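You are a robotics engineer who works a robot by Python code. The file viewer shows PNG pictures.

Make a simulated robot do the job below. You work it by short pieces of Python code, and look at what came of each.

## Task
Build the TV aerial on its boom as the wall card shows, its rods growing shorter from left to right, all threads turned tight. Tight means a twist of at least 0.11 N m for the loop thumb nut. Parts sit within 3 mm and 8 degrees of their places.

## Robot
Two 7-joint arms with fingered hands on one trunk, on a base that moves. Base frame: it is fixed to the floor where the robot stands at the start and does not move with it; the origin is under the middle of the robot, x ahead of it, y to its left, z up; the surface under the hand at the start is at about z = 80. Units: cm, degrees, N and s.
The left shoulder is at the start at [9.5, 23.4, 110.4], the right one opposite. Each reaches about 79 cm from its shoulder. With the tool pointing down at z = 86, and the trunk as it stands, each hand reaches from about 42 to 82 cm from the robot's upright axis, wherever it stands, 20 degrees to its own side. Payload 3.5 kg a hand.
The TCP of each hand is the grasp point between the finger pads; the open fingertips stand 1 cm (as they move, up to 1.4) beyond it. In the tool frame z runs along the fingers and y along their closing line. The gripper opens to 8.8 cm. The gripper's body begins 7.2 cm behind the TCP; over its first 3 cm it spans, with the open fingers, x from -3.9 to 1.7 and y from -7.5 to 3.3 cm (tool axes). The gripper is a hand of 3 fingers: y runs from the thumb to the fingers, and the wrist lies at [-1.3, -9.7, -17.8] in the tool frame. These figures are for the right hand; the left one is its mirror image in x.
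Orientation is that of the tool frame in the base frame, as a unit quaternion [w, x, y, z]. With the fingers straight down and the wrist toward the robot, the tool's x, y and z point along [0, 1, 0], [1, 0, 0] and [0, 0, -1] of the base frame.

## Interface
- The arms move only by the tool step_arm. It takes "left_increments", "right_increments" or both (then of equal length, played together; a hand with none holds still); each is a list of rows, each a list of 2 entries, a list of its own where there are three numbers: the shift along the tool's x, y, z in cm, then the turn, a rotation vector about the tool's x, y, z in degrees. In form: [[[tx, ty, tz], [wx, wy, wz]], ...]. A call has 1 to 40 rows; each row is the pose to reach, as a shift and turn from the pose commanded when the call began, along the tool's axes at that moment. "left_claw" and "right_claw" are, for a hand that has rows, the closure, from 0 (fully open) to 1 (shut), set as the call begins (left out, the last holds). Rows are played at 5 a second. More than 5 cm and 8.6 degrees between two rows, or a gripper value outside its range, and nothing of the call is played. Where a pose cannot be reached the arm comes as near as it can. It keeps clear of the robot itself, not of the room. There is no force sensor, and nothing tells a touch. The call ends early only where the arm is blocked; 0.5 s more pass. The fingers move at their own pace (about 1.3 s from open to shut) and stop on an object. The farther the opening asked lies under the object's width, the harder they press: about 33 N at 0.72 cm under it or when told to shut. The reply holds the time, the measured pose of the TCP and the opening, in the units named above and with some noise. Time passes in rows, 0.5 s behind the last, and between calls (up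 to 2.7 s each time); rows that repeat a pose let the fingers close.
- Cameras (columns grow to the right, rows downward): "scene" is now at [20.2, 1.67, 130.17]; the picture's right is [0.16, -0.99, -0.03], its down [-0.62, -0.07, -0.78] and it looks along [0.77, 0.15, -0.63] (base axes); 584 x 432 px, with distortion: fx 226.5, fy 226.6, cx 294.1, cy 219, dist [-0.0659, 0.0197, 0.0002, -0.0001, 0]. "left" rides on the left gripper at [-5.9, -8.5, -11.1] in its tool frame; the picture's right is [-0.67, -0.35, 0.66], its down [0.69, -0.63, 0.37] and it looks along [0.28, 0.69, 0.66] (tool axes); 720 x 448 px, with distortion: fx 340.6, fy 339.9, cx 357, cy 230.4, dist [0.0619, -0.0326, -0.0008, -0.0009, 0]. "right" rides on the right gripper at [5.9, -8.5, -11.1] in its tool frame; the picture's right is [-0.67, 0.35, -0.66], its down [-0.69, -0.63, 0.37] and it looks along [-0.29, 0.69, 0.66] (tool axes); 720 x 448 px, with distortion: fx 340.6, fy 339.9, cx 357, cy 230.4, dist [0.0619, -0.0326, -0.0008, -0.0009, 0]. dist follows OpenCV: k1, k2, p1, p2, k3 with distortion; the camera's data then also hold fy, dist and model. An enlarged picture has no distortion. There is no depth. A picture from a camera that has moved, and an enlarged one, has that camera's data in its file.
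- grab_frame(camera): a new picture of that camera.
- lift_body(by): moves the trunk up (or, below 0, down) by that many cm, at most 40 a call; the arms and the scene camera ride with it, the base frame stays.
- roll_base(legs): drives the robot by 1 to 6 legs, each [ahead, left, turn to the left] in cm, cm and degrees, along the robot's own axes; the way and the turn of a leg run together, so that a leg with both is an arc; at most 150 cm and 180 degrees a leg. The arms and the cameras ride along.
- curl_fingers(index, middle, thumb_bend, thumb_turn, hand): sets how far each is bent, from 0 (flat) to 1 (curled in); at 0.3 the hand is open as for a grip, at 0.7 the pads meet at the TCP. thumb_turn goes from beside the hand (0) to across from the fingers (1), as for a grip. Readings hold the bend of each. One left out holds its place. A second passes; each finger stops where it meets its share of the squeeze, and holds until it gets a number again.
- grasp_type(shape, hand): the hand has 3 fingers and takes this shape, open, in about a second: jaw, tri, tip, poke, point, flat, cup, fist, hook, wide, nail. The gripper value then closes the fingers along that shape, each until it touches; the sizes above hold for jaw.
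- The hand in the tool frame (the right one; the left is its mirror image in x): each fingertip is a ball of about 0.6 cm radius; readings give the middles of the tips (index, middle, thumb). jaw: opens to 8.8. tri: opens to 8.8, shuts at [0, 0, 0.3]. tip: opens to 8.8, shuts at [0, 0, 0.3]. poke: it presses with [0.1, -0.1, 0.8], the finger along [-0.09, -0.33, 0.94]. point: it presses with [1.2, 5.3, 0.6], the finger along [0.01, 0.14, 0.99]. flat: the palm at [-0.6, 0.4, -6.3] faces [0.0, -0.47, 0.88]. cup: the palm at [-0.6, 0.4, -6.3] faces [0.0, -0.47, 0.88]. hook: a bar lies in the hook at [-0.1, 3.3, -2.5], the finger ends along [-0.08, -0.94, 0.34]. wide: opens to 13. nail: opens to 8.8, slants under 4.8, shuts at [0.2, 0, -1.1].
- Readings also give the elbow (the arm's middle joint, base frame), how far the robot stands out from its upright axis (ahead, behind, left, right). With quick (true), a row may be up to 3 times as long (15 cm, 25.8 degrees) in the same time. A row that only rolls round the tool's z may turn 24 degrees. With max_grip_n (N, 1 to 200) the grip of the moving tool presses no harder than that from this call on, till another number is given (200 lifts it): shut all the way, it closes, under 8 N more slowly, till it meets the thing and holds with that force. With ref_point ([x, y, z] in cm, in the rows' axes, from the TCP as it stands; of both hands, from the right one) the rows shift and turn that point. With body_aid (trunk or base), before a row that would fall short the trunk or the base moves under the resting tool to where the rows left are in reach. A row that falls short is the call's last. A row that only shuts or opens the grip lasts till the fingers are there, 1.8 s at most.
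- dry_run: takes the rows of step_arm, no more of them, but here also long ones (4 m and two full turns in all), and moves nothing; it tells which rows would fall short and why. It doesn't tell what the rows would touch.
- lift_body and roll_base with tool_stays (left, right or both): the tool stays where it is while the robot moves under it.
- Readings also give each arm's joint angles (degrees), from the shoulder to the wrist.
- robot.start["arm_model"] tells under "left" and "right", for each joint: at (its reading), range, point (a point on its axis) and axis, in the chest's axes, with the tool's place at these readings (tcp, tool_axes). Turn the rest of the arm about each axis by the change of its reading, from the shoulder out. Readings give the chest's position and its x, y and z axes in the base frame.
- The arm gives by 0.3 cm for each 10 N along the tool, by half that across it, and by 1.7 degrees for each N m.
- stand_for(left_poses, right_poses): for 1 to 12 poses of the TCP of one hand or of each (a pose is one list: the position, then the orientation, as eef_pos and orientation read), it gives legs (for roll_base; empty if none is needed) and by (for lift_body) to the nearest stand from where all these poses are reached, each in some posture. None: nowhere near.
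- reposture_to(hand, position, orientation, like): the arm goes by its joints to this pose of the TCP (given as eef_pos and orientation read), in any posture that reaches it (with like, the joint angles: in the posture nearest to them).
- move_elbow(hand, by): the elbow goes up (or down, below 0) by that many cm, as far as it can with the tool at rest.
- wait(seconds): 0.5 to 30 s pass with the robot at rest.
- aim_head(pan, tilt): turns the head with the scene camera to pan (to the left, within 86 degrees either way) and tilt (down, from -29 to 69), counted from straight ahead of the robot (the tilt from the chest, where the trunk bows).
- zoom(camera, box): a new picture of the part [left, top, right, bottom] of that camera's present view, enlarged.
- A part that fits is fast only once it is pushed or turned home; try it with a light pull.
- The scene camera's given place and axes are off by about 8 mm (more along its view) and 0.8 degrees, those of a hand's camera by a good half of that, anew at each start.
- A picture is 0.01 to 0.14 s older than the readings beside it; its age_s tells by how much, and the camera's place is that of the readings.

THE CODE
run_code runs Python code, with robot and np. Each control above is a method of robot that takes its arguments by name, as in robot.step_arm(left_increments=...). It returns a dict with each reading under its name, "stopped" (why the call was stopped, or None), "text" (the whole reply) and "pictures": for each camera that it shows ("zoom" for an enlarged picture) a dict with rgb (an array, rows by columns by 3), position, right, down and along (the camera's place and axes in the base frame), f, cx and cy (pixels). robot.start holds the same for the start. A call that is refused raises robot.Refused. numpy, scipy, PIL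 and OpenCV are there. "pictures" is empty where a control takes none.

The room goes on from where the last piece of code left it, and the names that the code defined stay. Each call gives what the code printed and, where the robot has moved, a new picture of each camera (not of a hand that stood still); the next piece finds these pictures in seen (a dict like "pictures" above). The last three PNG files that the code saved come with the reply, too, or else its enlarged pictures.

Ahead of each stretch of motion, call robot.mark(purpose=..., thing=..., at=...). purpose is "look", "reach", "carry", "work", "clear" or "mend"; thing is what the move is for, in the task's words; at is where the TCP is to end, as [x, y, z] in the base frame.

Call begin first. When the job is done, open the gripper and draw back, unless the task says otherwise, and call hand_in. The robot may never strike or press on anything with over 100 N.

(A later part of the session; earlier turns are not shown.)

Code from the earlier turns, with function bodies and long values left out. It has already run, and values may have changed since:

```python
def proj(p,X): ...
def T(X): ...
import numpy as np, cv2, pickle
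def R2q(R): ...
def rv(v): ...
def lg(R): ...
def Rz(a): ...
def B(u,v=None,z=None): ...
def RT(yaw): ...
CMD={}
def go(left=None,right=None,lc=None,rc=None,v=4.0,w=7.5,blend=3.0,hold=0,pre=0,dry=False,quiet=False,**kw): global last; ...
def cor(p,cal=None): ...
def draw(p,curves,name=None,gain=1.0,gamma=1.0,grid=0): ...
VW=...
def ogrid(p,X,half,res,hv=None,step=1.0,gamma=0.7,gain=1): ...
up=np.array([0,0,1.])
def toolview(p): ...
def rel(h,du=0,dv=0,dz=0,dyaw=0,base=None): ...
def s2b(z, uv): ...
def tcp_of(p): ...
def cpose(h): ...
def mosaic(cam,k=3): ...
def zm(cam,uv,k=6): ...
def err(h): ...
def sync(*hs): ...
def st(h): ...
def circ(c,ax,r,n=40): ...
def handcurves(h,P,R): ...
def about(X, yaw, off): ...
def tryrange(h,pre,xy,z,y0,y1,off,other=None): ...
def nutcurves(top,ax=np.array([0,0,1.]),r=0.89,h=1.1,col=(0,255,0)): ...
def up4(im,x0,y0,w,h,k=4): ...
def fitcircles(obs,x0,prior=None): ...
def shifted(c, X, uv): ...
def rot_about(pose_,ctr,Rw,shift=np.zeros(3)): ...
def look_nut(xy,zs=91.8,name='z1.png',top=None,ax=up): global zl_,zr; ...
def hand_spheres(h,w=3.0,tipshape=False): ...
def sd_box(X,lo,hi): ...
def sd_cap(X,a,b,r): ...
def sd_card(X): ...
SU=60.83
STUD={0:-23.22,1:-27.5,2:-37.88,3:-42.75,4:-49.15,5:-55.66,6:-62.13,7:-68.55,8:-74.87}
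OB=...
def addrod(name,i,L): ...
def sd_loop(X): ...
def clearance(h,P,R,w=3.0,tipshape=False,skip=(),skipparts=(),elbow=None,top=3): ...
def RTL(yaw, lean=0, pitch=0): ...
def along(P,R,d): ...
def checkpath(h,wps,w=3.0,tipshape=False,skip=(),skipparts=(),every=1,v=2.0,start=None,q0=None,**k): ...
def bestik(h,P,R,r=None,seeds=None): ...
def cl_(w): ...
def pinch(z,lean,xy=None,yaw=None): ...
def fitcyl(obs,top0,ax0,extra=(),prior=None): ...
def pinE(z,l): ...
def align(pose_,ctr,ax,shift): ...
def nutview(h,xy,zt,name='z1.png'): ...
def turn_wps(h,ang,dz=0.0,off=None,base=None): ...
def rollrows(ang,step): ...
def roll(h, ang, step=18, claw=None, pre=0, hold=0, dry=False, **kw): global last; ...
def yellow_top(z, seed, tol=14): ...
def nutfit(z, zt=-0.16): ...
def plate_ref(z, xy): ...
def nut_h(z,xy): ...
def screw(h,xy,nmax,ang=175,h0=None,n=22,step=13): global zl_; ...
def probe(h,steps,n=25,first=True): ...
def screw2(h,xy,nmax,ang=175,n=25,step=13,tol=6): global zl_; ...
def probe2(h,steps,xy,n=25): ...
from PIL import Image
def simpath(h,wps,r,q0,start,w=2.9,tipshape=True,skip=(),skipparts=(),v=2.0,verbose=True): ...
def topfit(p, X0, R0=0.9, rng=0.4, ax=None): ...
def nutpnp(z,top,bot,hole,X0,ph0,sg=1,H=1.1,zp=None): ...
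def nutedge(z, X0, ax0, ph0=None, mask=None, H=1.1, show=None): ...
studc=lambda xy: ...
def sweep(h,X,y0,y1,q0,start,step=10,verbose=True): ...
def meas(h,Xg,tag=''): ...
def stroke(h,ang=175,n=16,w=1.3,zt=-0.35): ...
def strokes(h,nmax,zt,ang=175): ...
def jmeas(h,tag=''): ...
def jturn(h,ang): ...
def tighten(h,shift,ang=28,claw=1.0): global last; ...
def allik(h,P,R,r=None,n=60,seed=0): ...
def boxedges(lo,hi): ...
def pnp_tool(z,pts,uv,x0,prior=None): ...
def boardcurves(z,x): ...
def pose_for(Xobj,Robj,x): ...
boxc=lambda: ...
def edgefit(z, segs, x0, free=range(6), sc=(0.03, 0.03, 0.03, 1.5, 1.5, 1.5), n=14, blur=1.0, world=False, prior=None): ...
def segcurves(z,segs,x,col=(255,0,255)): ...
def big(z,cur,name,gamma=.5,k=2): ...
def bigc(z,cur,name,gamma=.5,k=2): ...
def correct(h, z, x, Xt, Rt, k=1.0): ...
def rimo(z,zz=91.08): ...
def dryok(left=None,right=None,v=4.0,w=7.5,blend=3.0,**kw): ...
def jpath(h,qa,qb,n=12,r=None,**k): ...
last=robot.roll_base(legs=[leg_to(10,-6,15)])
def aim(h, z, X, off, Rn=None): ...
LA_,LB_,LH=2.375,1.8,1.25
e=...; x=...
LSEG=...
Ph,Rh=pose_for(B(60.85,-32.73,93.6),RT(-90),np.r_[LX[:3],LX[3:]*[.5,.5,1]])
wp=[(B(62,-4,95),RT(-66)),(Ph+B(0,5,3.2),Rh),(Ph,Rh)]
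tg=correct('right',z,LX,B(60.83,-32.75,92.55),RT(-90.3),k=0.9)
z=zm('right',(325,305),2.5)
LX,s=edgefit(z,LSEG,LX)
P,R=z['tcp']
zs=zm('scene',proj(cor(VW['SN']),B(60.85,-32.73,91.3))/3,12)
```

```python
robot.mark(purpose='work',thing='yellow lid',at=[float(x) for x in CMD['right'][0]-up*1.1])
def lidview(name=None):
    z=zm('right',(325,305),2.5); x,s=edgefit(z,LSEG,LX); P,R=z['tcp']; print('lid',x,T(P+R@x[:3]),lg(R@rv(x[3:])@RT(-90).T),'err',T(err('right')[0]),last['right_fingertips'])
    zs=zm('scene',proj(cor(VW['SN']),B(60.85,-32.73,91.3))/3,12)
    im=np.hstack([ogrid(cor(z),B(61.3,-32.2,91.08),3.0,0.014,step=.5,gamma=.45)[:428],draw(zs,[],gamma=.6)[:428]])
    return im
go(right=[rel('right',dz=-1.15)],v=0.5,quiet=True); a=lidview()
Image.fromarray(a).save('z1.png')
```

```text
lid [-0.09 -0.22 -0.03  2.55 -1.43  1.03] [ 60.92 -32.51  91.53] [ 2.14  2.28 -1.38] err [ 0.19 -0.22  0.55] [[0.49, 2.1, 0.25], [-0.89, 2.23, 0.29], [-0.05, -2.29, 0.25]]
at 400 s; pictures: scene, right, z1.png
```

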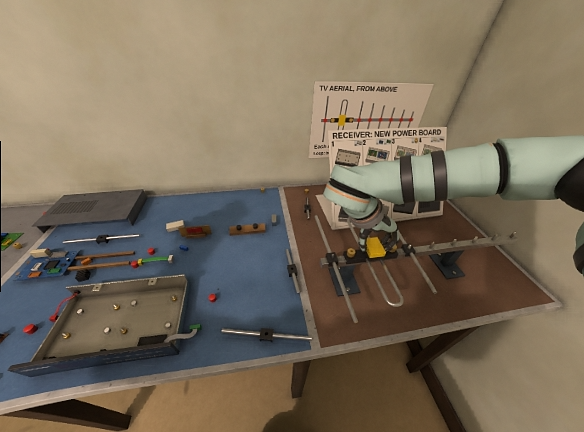

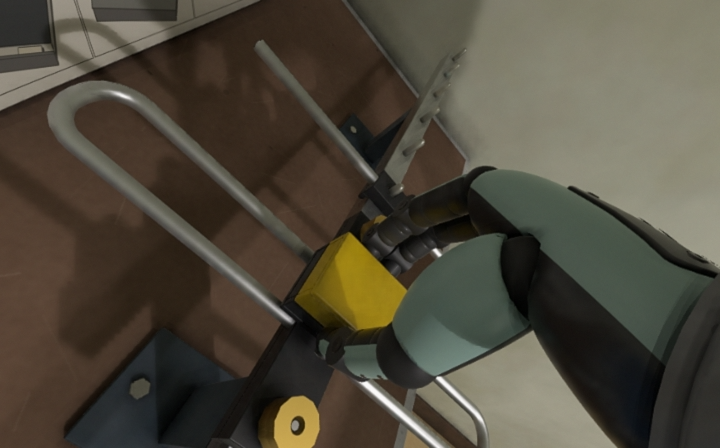

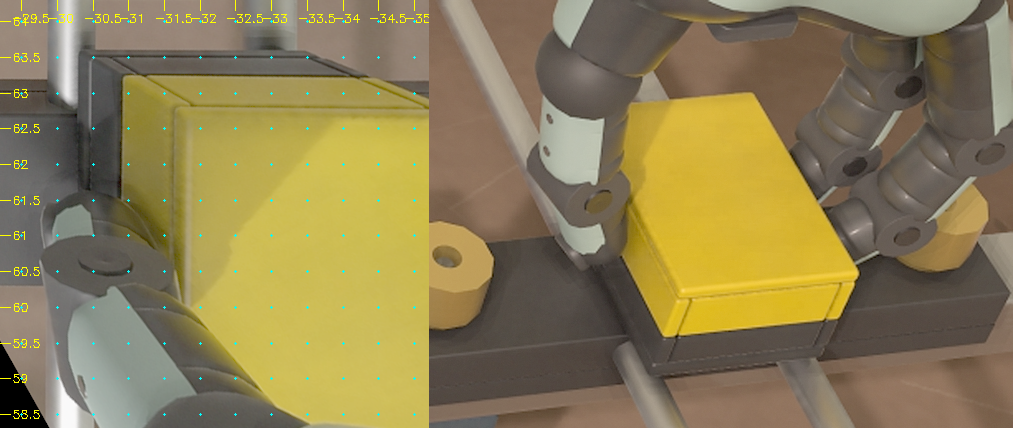

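```python
def lidview():
    z=zm('right',(325,305),2.5); print('err',T(err('right')[0]),last['right_fingertips'])
    zs=zm('scene',proj(cor(VW['SN']),B(60.85,-32.73,91.3))/3,12)
    return np.hstack([ogrid(cor(z),B(61.3,-32.2,91.08),3.0,0.014,step=.5,gamma=.45)[:428],draw(zs,[],gamma=.6)[:428]])
go(right=[rel('right',dz=0.85)],v=0.5,quiet=True); b=lidview()
Image.fromarray(np.vstack([a,b])).save('z1.png')
```

```text
err [ 0.1  -0.25  0.01] [[0.49, 2.1, 0.25], [-1.05, 2.18, 0.29], [-0.05, -2.29, 0.25]]
at 401 s; pictures: scene, z1.png
```

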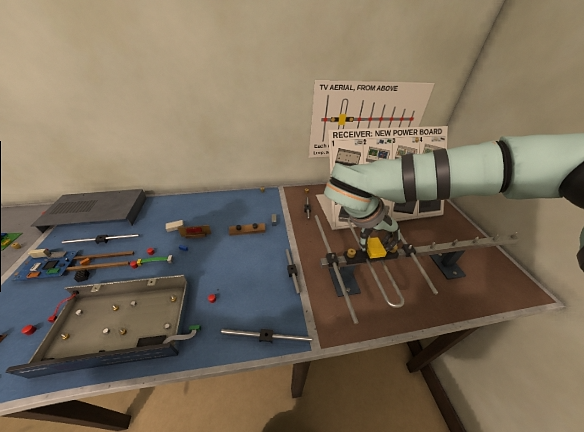

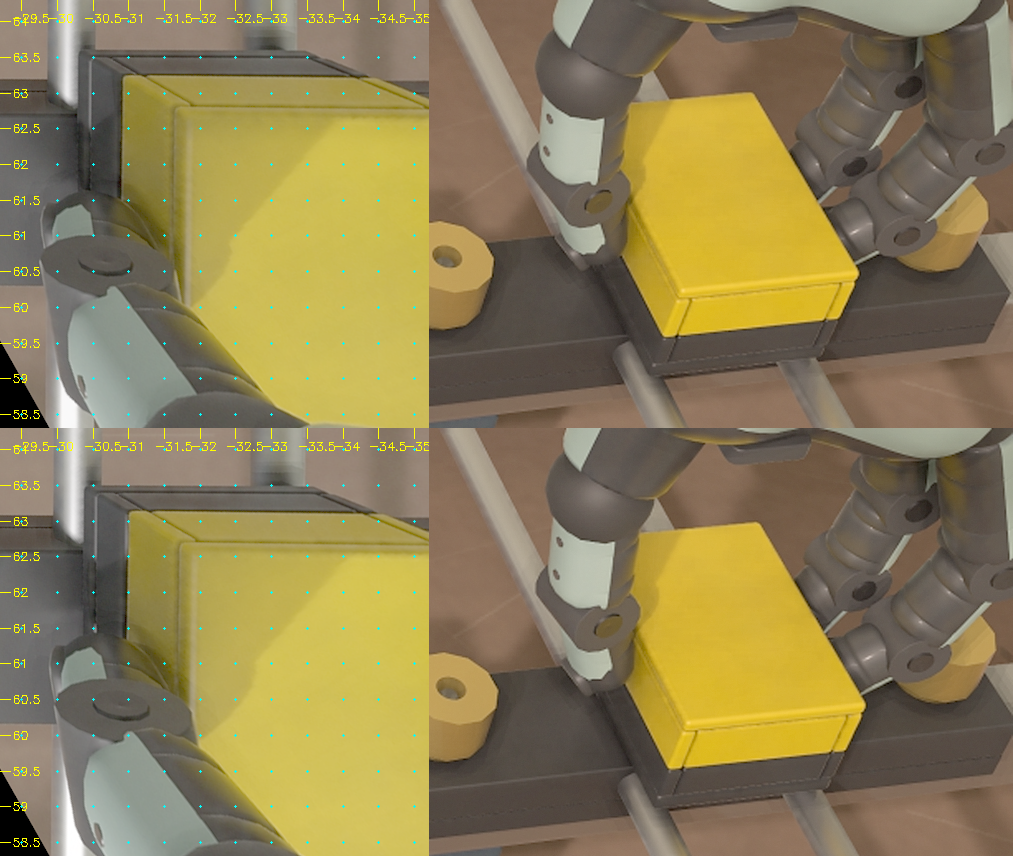

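```python
go(right=[rel('right',dz=0.35)],v=0.5,quiet=True); c_=lidview()
Image.fromarray(np.vstack([b,c_])).save('z1.png')
```

```text
err [ 0.07 -0.29 -0.3 ] [[0.61, 2.23, 0.37], [-1.03, 2.16, 0.39], [0.02, -2.26, 0.26]]
at 402 s; pictures: scene, z1.png
```

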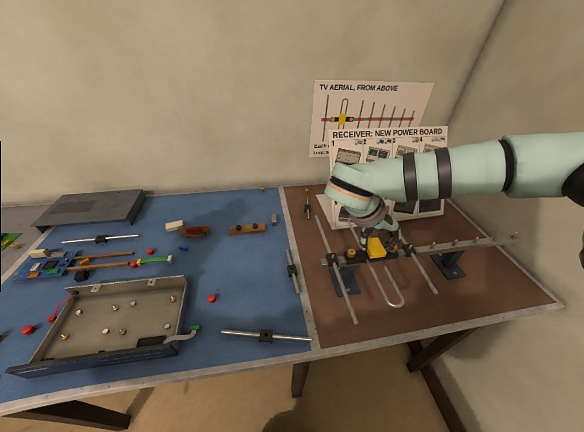

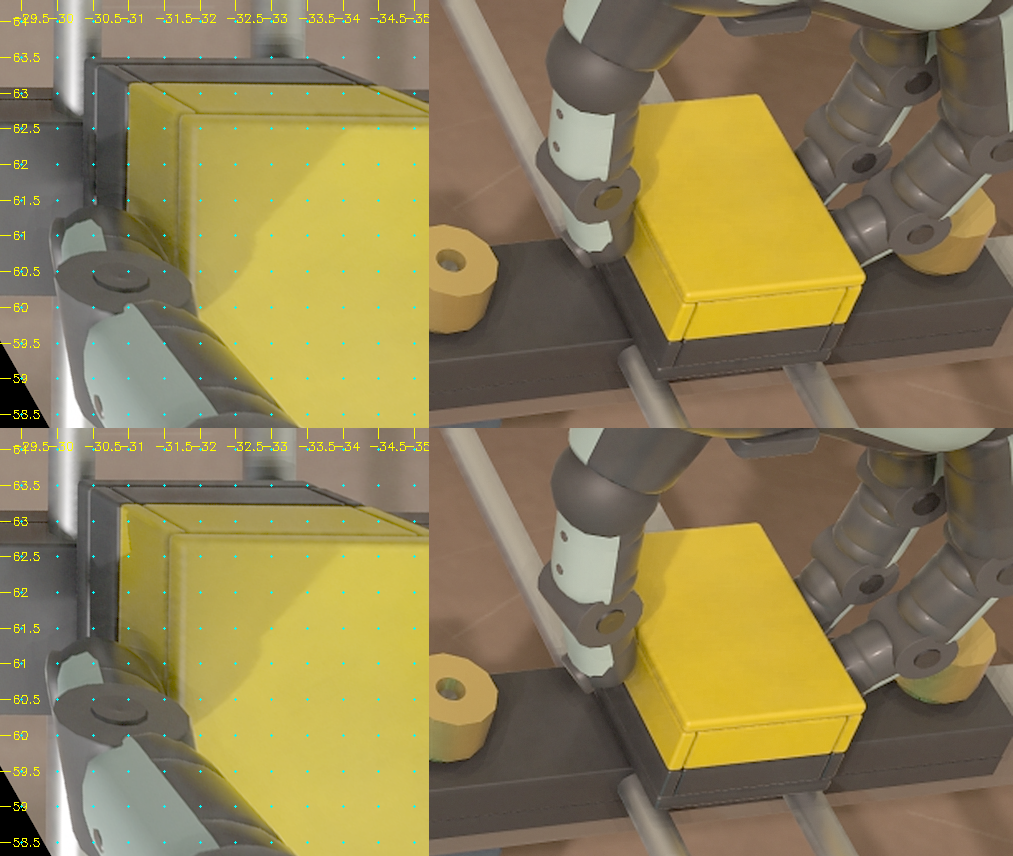

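```python
t=[ogrid(cor(VW[k]),B(49,-7,81.6),3.5,0.025,hv=11,step=1) for k in ('LK','SN')]
t2=[ogrid(cor(VW[k]),B(65.3,-15.2,81.6),8.5,0.03025,hv=3.3,step=1) for k in ('LK','SN')]
H_=min(t[0].shape[0]*2,t2[0].shape[0]); Image.fromarray(np.hstack([np.vstack(t)[:H_],t2[0][:H_],t2[1][:H_]])).save('z1.png')
```

```text
at 402 s; pictures: z1.png
```

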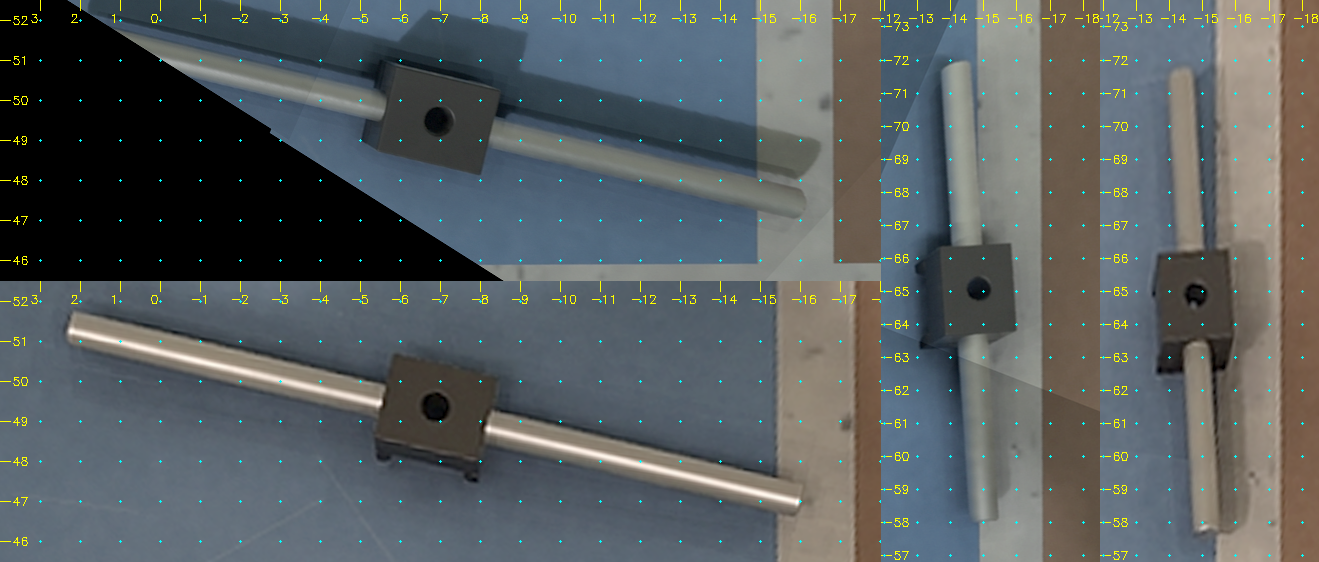

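```python
OB['lidon']=lambda X:sd_box(X,(58.45,-34.55,91),(63.25,-30.9,92.4)); OB['nutB']=lambda X:sd_cap(X,(60.82,-37.88,90.4),(60.82,-37.88,90.6),0.95)
OB.pop('lid',None)
SX,SY,HR,RR,RZ=1.325,1.075,0.385,0.4,0.52
def rodsegs(z,x,L,held):
    c=toolview(z); Rm=rv(x[3:]); o=Rm.T@(c['position']-x[:3]); d=np.array([0,o[1],o[2]-RZ]); D=np.linalg.norm(d); d/=D; n=np.array([0,-d[2],d[1]])
    S=[]; s=1 if z['cam']=='right' else -1
    for sg in (1,-1):
        off=np.array([0,0,RZ])+sg*n*RR*np.sqrt(1-(RR/D)**2)+d*RR*RR/D
        S.append((off+[s*(SX+0.6),0,0],off+[s*min(L/2-0.3,7.0),0,0]))
    a=np.linspace(0,2*np.pi,13); h=np.c_[HR*np.cos(a),HR*np.sin(a),0*a]; S+=[(h[i],h[i+1]) for i in range(12)]
    S+=[((SX,SY,0),(-SX,SY,0)),((s*SX,SY,0),(s*SX,-SY,0)),((-s*SX,SY,0),(-s*SX,0.0 if held else -SY,0)),((s*SX,-SY,0),(s*0.5 if held else -s*SX,-SY,0))]
    return S
def rodfit(z,x0,L,held,free=(0,1,2,4,5),name=None):
    best=None
    for dx,dy in ((0,0),(.12,0),(-.12,0),(0,.12),(0,-.12)):
        x=np.array(x0,float)+[dx,dy,0,0,0,0]
        x,s=edgefit(z,rodsegs(z,x,L,held),x,free=[0,1,5],sc=(.06,.06,.03,1,1,1.5),blur=2.0,n=8)
        if best is None or s>best[1]: best=(x,s)
    x,s=edgefit(z,rodsegs(z,best[0],L,held),best[0],free=free,n=10)
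    if name: bigc(z,segcurves(z,rodsegs(z,x,L,held),x),name,gamma=.5,k=1.5)
    return x,s
def intool(z,X,Rw):
    P,R=z['tcp']; return np.r_[R.T@(X-P),lg(R.T@Rw)]
def world(z,x,yaw):
    P,R=z['tcp']; return T(P+R@x[:3]),lg(R@rv(x[3:])@RT(yaw).T)
robot.mark(purpose='clear',thing='yellow lid',at=[float(x) for x in CMD['right'][0]+up*4])
go(right=[rel('right',dz=-0.25),rel('right',dz=3.5)],rc=cl_(4.5),pre=1,v=2,blend=0.05,quiet=True)
XR=B(65.0,-14.85,81.6); YR=-86.6; LR=14; Rr=RT(YR); Pr=XR-Rr@np.array([-0.1,-0.15,-0.15])
robot.mark(purpose='reach',thing='14 cm rod',at=[float(x) for x in Pr])
wp=[(Pr+B(0,-2,15),Rr),(Pr+B(0,0.3,8),Rr),(Pr+up*2.1,Rr)]
print(dryok(right=wp)); simpath('right',wp,last,last['right_joint angles'],CMD['right'],w=3.6,tipshape=False,skip=('table','rodc'))
go(right=wp,rc=cl_(3.4),blend=2)
z=zm('right',(315,300),2.5)
x,s=rodfit(z,intool(z,XR,Rr),LR,False,free=(0,1,5),name='z1.png'); print(x,s,world(z,x,YR))
```

```text
(10, 'every row is in reach')
right short 0.0 margin 31 q [106.0, 26.0, -102.0, 74.0, -133.0, 122.0, -67.0] elb [ 50. -28. 113.] [(2.35, 'lidon', 'indextip', 0), (2.47, 'boom', 'middle', 15)]
t=406.6 stop=None
 left: T=[ 54.93  34.05 103.29] rot=[-0.2 -0.1  0.7] w=1.81 q=[113, 119, -90, 125, 110, -72, 55] elb=[ 19.  47. 119.]
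 right: T=[ 65.16 -15.26  83.73] rot=[  0.   -0.2 -86.9] w=3.25 q=[108, 27, -102, 77, -133, 122, -66] elb=[ 50. -29. 113.]
 base T=[10.25 -5.84] hd=15.0 chest=[ 14.    -5.5  109.12] cx=[0.9441, 0.2527, -0.2119] travel=[-17.3, 28.2] out=[61.8, 25.9, 59.8, 30.6]
  err right [ 0.05 -0.27  0.18] [-0.09 -0.13 -0.34]
[-0.04 -0.64  2.02  0.11 -0.13 -0.02] 10.549449333801364 (array([ 65.06, -14.77,  81.6 ]), array([ 0.  , -0.  , -0.35]))
at 407 s; pictures: scene, right, z1.png
```

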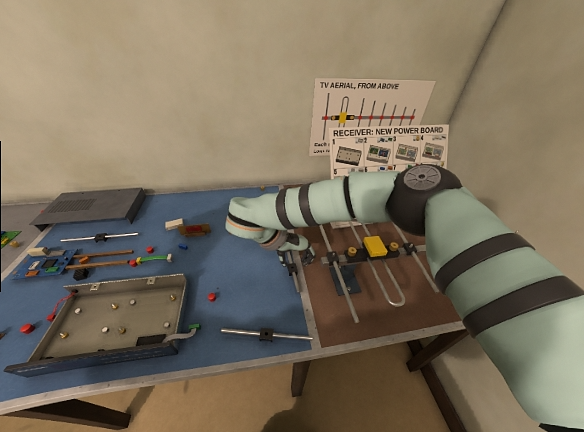

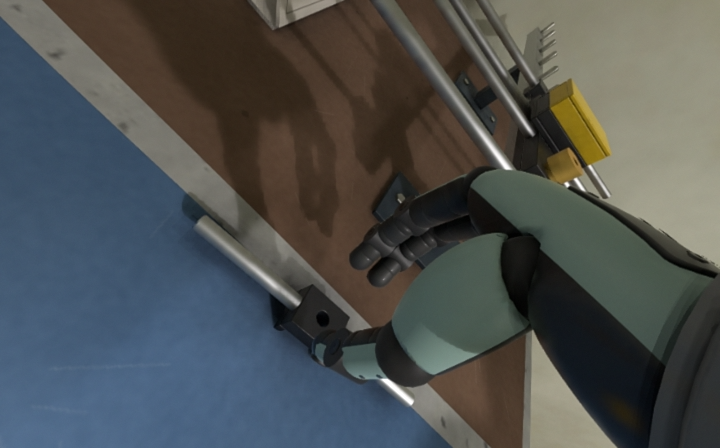

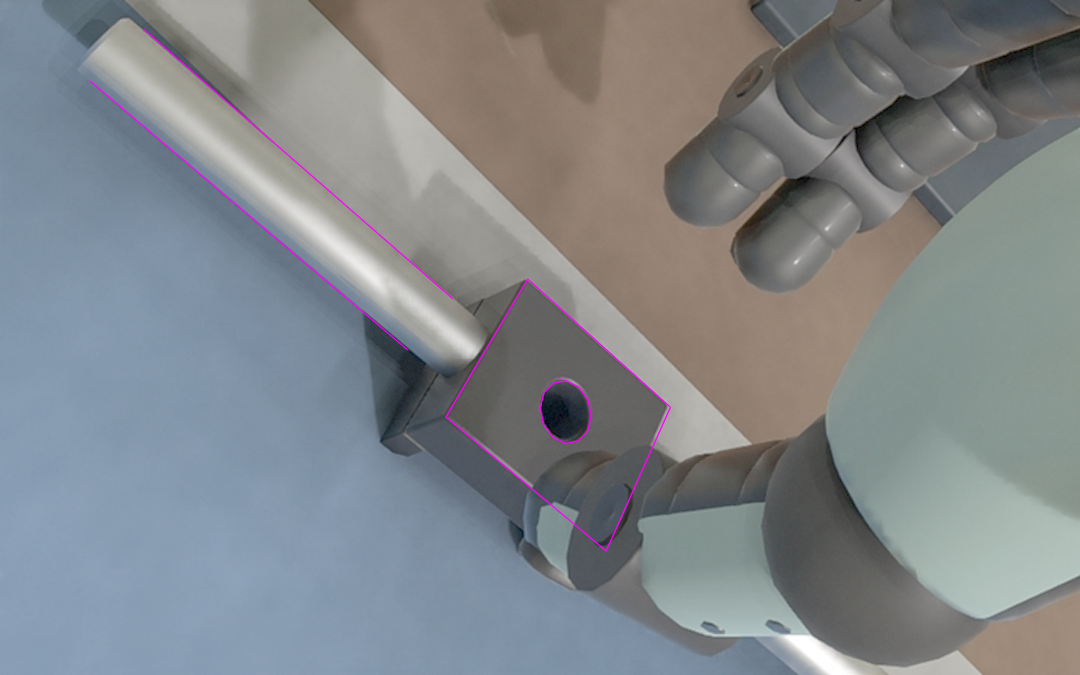

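```python
GOFF=np.array([-0.1,-0.13,-0.17])
def rod_grab(h,z,x,lift=3.0):
    P,R=z['tcp']; Xw=P+R@x[:3]; dy=lg(R@rv(x[3:])@R.T)[2]; Rn=Rz(dy)@CMD[h][1]
    tg=aim(h,z,Xw,GOFF,Rn)
    go(**{h:[(tg[0]+up*1.4,Rn),tg]},v=1.5,blend=0.7,quiet=True)
    go(**{h:[rel(h,dz=lift)],('rc' if h=='right' else 'lc'):cl_(1.6)},pre=3,v=1.5,max_grip_n=200,quiet=True)
    print(last[h+'_fingertips'],last[h+'_gripper_width'])
def studcur(i,col=(0,255,255)):
    v=STUD[i]; return [(circ(B(SU,v,88.87),up,0.3),col),(circ(B(SU,v,90.9),up,0.15),col),(np.array([B(59.95,v-3,88.87),B(59.95,v+3,88.87)]),col),(np.array([B(61.72,v-3,88.87),B(61.72,v+3,88.87)]),col)]
def rod_hoverview(h,i,L,x0):
    z=zm(h,(315,305),2.5); x,s=rodfit(z,x0,L,True); print(x,round(s,1),world(z,x,-90),T(err(h)[0]))
    bigc(z,segcurves(z,rodsegs(z,x,L,True),x)+studcur(i),'z1.png',k=1.5)
    Image.fromarray(ogrid(cor(z),B(SU+0.5,STUD[i]+0.5,88.87),2.5,0.008,step=.5,gamma=.5)).save('z2.png')
    return z,x
rod_grab('right',z,x)
robot.mark(purpose='carry',thing='14 cm rod',at=[float(v) for v in B(SU,STUD[7],89.75)])
z=zm('right',(315,300),2.5); RX,s=rodfit(z,np.r_[GOFF,0,0,0],LR,True,name='z3.png'); print(RX,s)
Ph,Rh=pose_for(B(SU,STUD[7]+0.25,93.2),RT(-90),RX)
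wp=[(B(65,-14,96),RT(-87)),(B(63,-22,97.5),RT(-88)),(Ph+B(0,6,3.5),Rh),(Ph,Rh)]
print(dryok(right=wp)); simpath('right',wp,last,last['right_joint angles'],CMD['right'],w=2.2,tipshape=False,skip=('table','rodc'))
```

```text
[[0.5, 1.38, 0.32], [-1.01, 1.5, 0.33], [-0.05, -1.48, 0.2]] 1.89
[-0.27  0.01 -0.17  0.    0.28 -0.63] 10.68087294500184
(19, 'every row is in reach')
right short 0.0 margin 27 q [110.0, 91.0, -117.0, 75.0, -130.0, 89.0, -106.0] elb [ 33. -55. 119.] [(1.57, 'studs', 'middletip', 34)]
at 410 s; pictures: scene, right, z3.png
```

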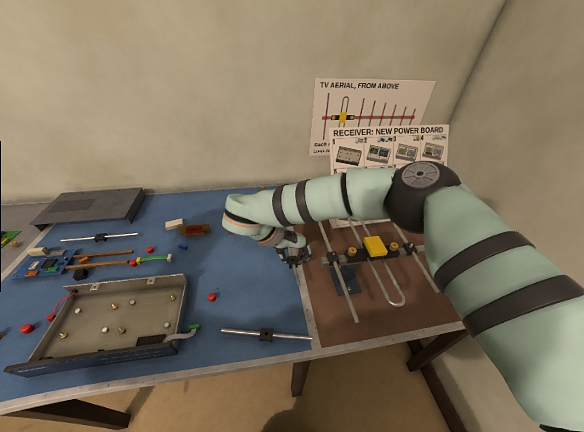

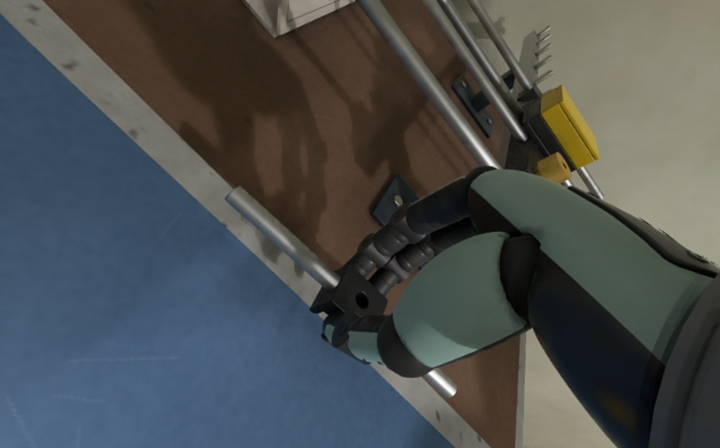

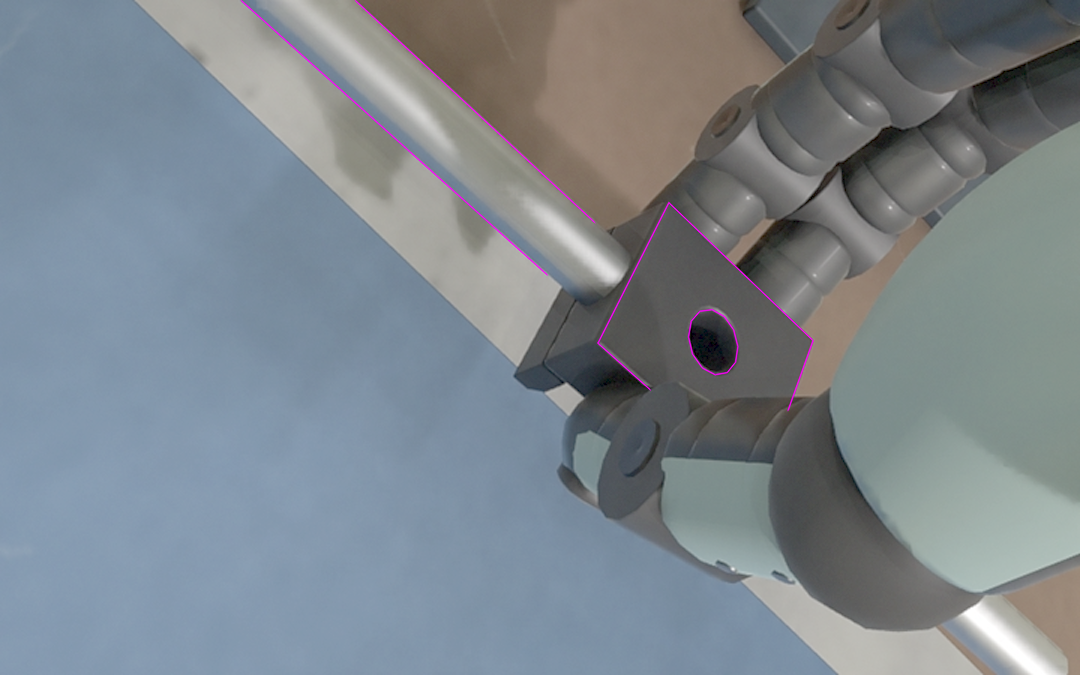

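```python
go(right=wp,quiet=True)
z,RX=rod_hoverview('right',7,LR,RX)
```

```text
[-0.21 -0.05 -0.16  0.   -0.1  -2.41] 9.3 (array([ 61.02, -68.51,  93.19]), array([-0.3 ,  0.38,  1.65])) [ 0.12 -0.27  0.  ]
at 415 s; pictures: scene, right, z1.png, z2.png
```

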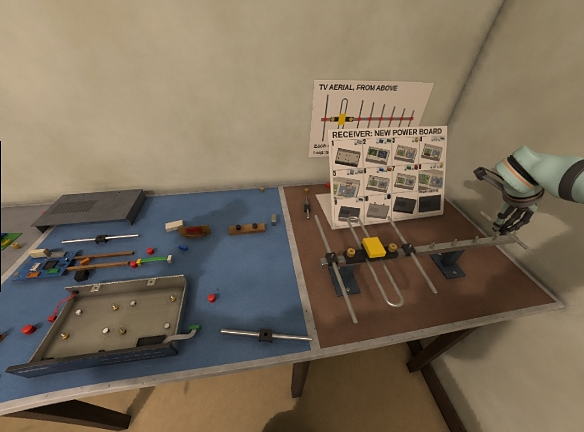

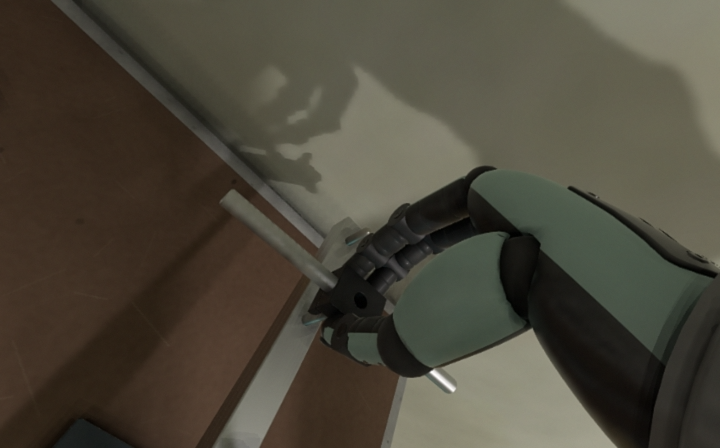

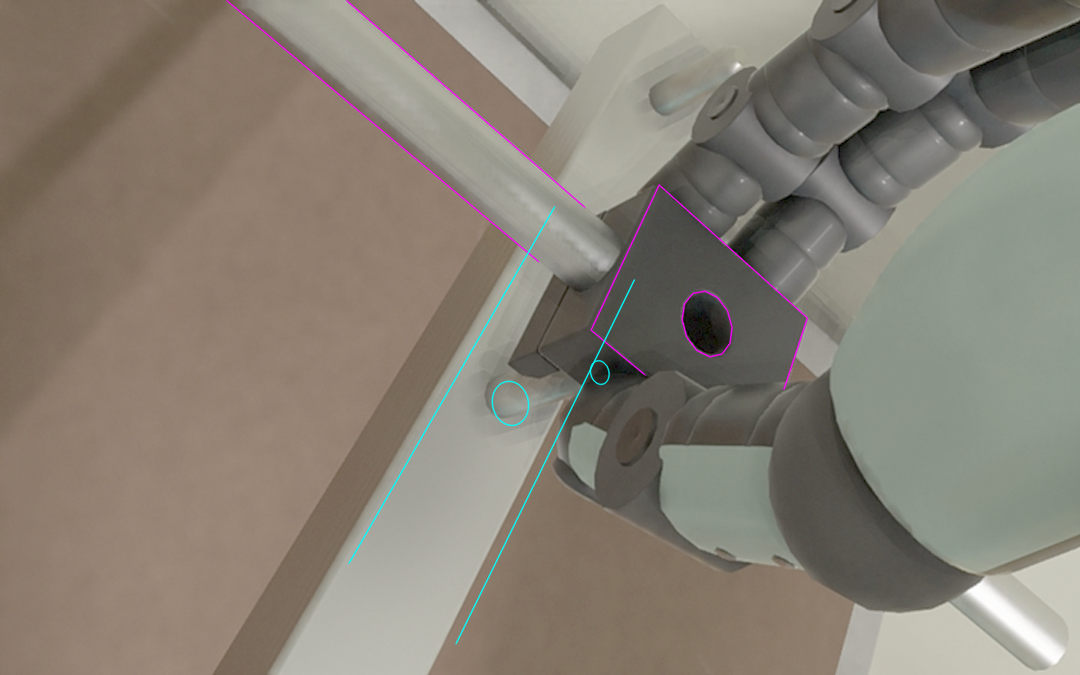

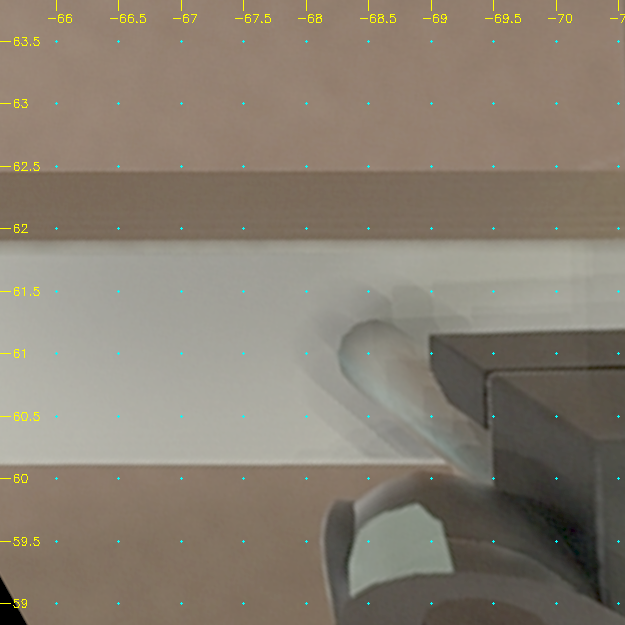

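```python
def rod_place(h,z,x,i,L,su,sv):
    e0=T(err(h)[0])
    tg=correct(h,z,x,B(su,sv,91.35),RT(-90)@rv([x[3],0,0]),k=1.0)
    go(**{h:[(tg[0]+up*1.1,tg[1]),tg]},v=0.7,blend=0.4,quiet=True)
    z2=zm(h,(315,305),2.5); x2,s=rodfit(z2,x,L,True); e=T(err(h)[0]); print('mid',x2,world(z2,x2,-90),e)
    if e[2]-e0[2]>0.35 or abs(x2[2]-x[2])>0.25 or abs(x2[4]-x[4])>4:
        bigc(z2,[],'z1.png',k=1.5); print('caught?'); return False
    zt=world(z2,x2,-90)[0][2]
    go(**{h:[rel(h,dz=89.8-zt)]},v=0.7,quiet=True)
    z3=zm(h,(315,305),2.5); x3,s=rodfit(z3,x2,L,True); print('down',x3,world(z3,x3,-90),T(err(h)[0]))
    bigc(z3,[],'z1.png',k=1.5); return True
rod_place('right',z,RX,7,LR,60.99,-68.56)
```

```text
mid [-0.24 -0.01 -0.1   0.    0.39 -1.67] (array([ 60.88, -68.64,  91.4 ]), array([ 0.36, -0.3 , -0.82])) [ 0.05 -0.31  0.11]
down [-0.25  0.04 -0.11  0.   -0.47 -1.72] (array([ 60.86, -68.61,  89.98]), array([-0.05,  0.28, -0.8 ])) [ 0.04 -0.23  0.28]
at 418 s; pictures: scene, right, z1.png
```

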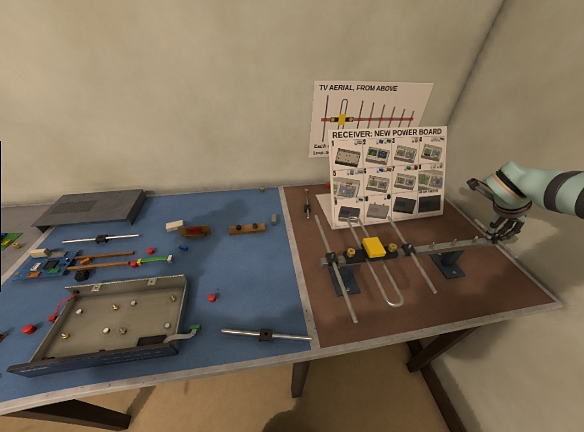

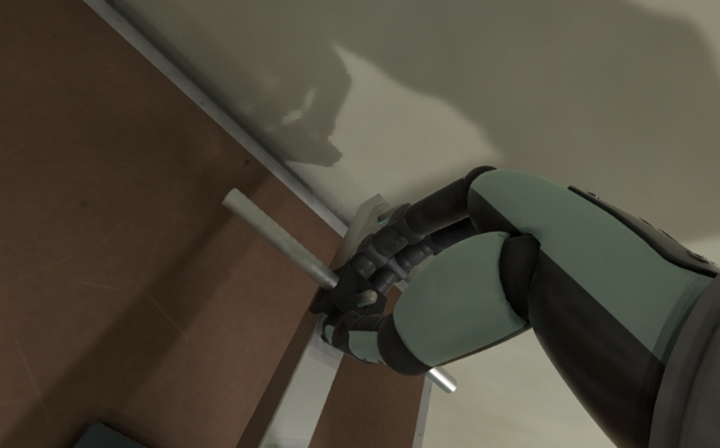

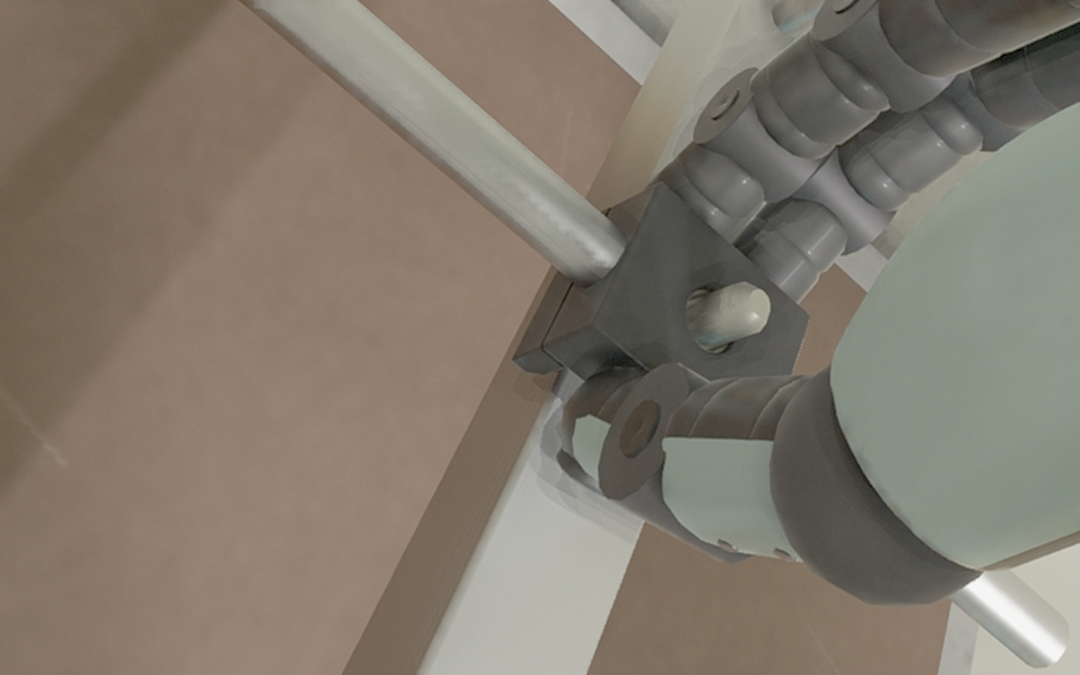

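```python
def rod_release(h,thing):
    robot.mark(purpose='clear',thing=thing,at=[float(v) for v in CMD[h][0]+up*5])
addrod('rod7',7,14); OB.pop('rodc',None)
rod_release('right','14 cm rod')
XR=B(49.45,-6.9,81.6); YR=-13.1; LR=18.5; Rr=RT(YR); Pr=XR-Rr@GOFF+B(0,0.2,0)
P0,R0=CMD['right']
wp=[(P0+up*0.02,R0),(P0+up*6.5,R0),(B(54,-25,97.5),RT(-40)),(Pr+B(0.5,-1,11),Rr),(Pr+up*2.1,Rr)]
print(dryok(right=wp)); simpath('right',wp,last,last['right_joint angles'],CMD['right'],w=3.4,tipshape=False,skip=('table','rodb'))
go(right=[(P0+up*3,R0)],rc=cl_(3.3),pre=2,v=2,quiet=True)
zs=zm('scene',proj(cor(VW['SN']),B(SU,STUD[7],89.5))/3,8); Image.fromarray(draw(zs,[],gamma=.6)).save('z2.png')
robot.mark(purpose='reach',thing='18.5 cm rod',at=[float(v) for v in Pr])
go(right=wp[1:])
z=zm('right',(315,300),2.5)
x,s=rodfit(z,intool(z,XR,Rr),LR,False,free=(0,1,5),name='z1.png'); print(x,s,world(z,x,YR))
```

```text
(22, 'every row is in reach')
right short 0.0 margin 9 q [113.0, 27.0, -105.0, 125.0, -155.0, 104.0, -71.0] elb [ 49. -28. 117.] [(0.31, 'boom', 'middletip', 0), (0.36, 'rod7', 'middletip', 0), (1.26, 'studs', 'middletip', 0)]
t=425.8 stop=None
 left: T=[ 54.96  33.96 103.11] rot=[-0.2 -0.1  0.7] w=1.81 q=[113, 119, -90, 125, 109, -71, 55] elb=[ 19.  46. 119.]
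 right: T=[49.81 -6.84 83.54] rot=[ -0.4  -0.3 -13.4] w=3.3 q=[117, 27, -106, 126, -152, 102, -68] elb=[ 49. -27. 118.]
 base T=[10.25 -5.84] hd=15.0 chest=[ 13.97  -5.54 109.33] cx=[0.9443, 0.2528, -0.2105] travel=[-17.3, 28.2] out=[48.4, 25.9, 59.8, 29.9]
  err right [ 0.21 -0.21  0.01] [-0.4  -0.25 -0.28]
[-0.03 -0.28  1.86  0.11  0.19  0.4 ] 9.501366836007875 (array([49.39, -6.8 , 81.6 ]), array([ 0.  , -0.  , -0.59]))
at 426 s; pictures: scene, right, z2.png, z1.png
```

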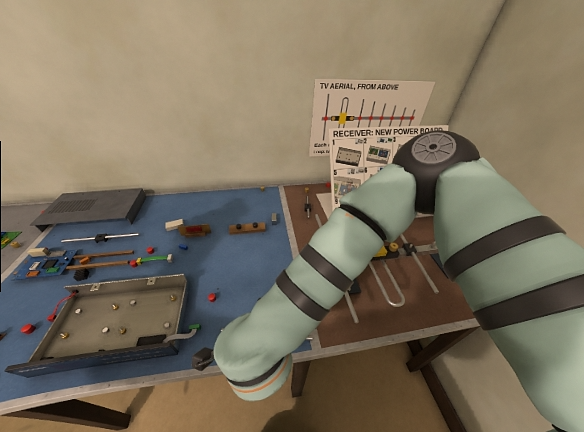

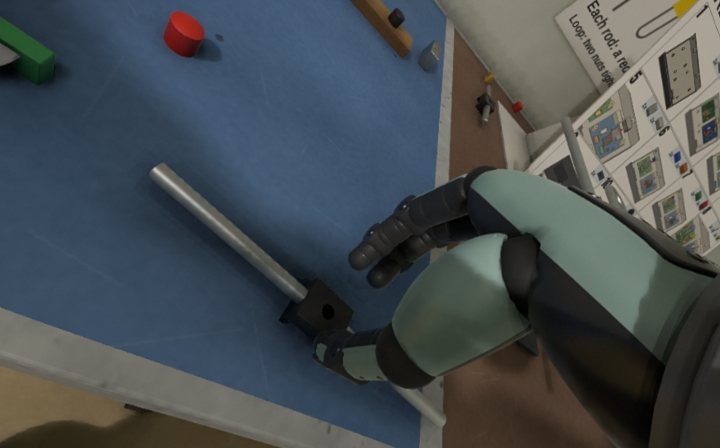

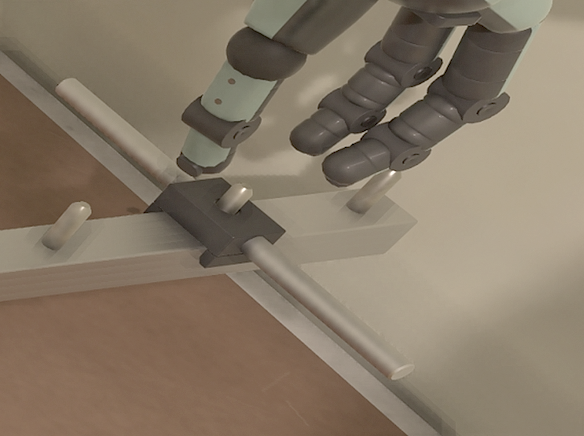

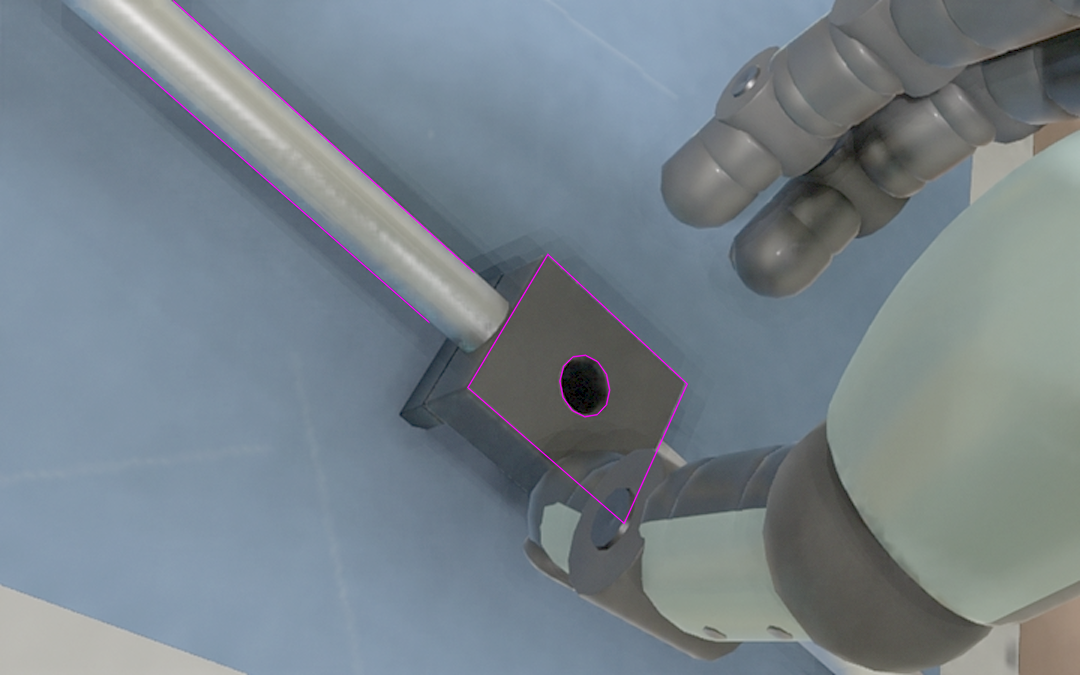

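```python
VW['RR']=mosaic('right')
rod_grab('right',z,x)
robot.mark(purpose='carry',thing='18.5 cm rod',at=[float(v) for v in B(SU,STUD[5],89.75)])
z=zm('right',(315,300),2.5); RX,s=rodfit(z,np.r_[GOFF,0,0,0],LR,True,name='z3.png'); print(RX,s)
Ph,Rh=pose_for(B(SU-0.05,STUD[5]+0.25,93.2),RT(-90),RX)
wp=[(B(50,-7,96.5),RT(-18)),(B(54,-22,98),RT(-50)),(Ph+B(-1,7,4),Rh),(Ph,Rh)]
n,t=dryok(right=wp); print(t)
if s>8 and t.startswith('every') and abs(RX[5])<8:
    go(right=wp,quiet=True)
    z,RX=rod_hoverview('right',5,LR,RX)
```

```text
[[0.54, 1.32, 0.34], [-0.87, 1.38, 0.35], [-0.1, -1.69, 0.21]] 1.86
[-0.04 -0.16 -0.11  0.    1.56  0.51] 8.100381972439747
every row is in reach
[-0.03 -0.2  -0.1   0.    0.98 -0.44] 8.4 (array([ 60.92, -55.74,  93.33]), array([-0.25,  0.47,  0.84])) [ 0.14 -0.38  0.14]
at 434 s; pictures: scene, right, z3.png, z1.png, z2.png
```

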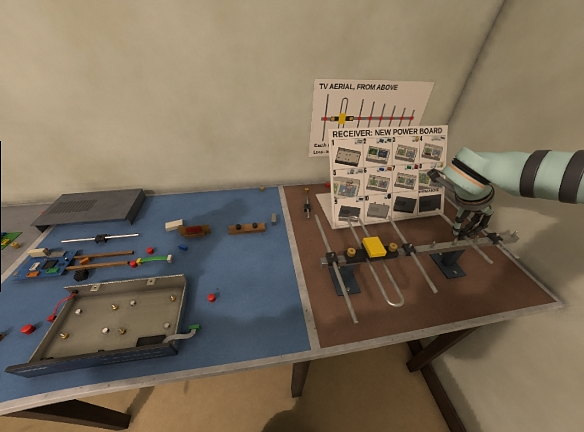

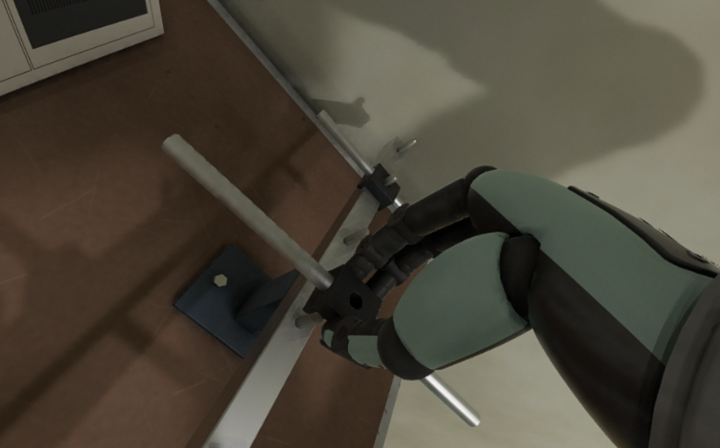

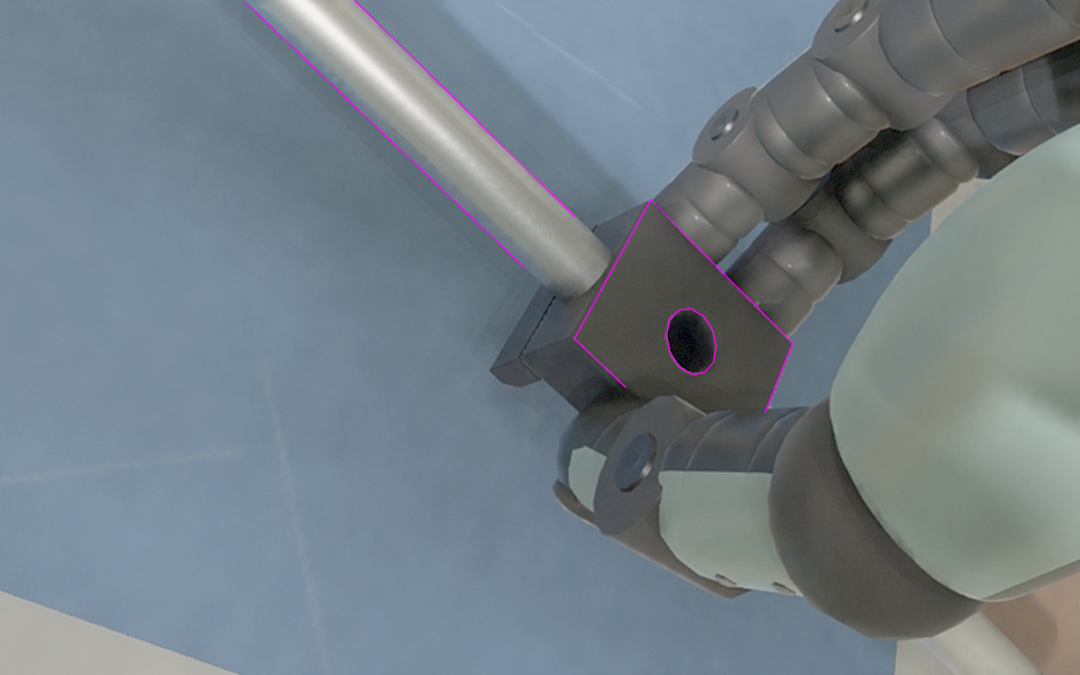

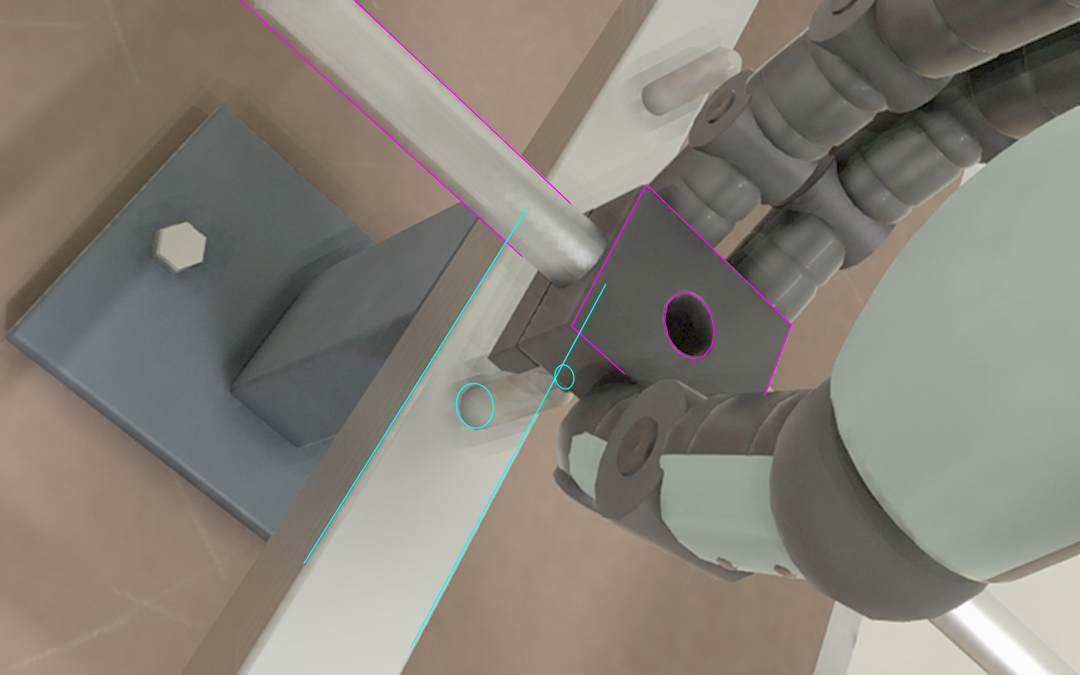

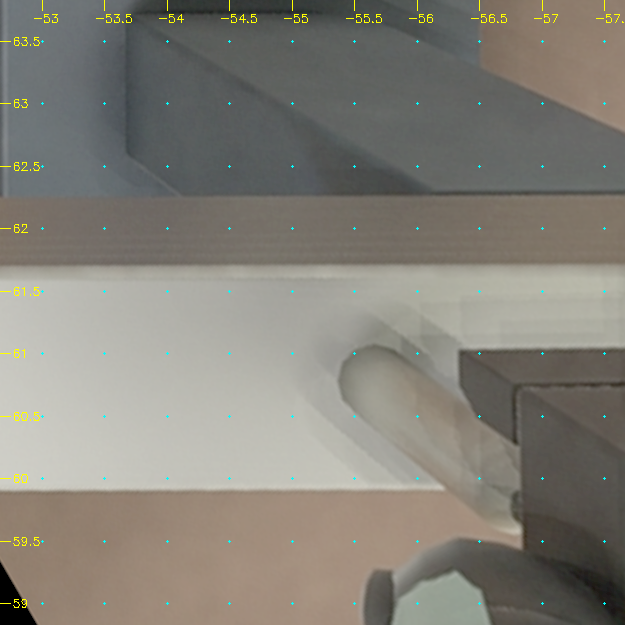

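```python
ok=rod_place('right',z,RX,5,LR,60.79,-55.67)
```

```text
mid [-0.03 -0.17 -0.08  0.    1.87  0.5 ] (array([ 60.73, -55.63,  91.32]), array([-0.04, -0.65, -0.97])) [ 0.07 -0.31  0.13]
down [ 0.01 -0.16 -0.08  0.    2.54  1.01] (array([ 60.81, -55.63,  90.07]), array([ 0.01, -1.48, -1.49])) [ 0.11 -0.29  0.4 ]
at 437 s; pictures: scene, right, z1.png
```

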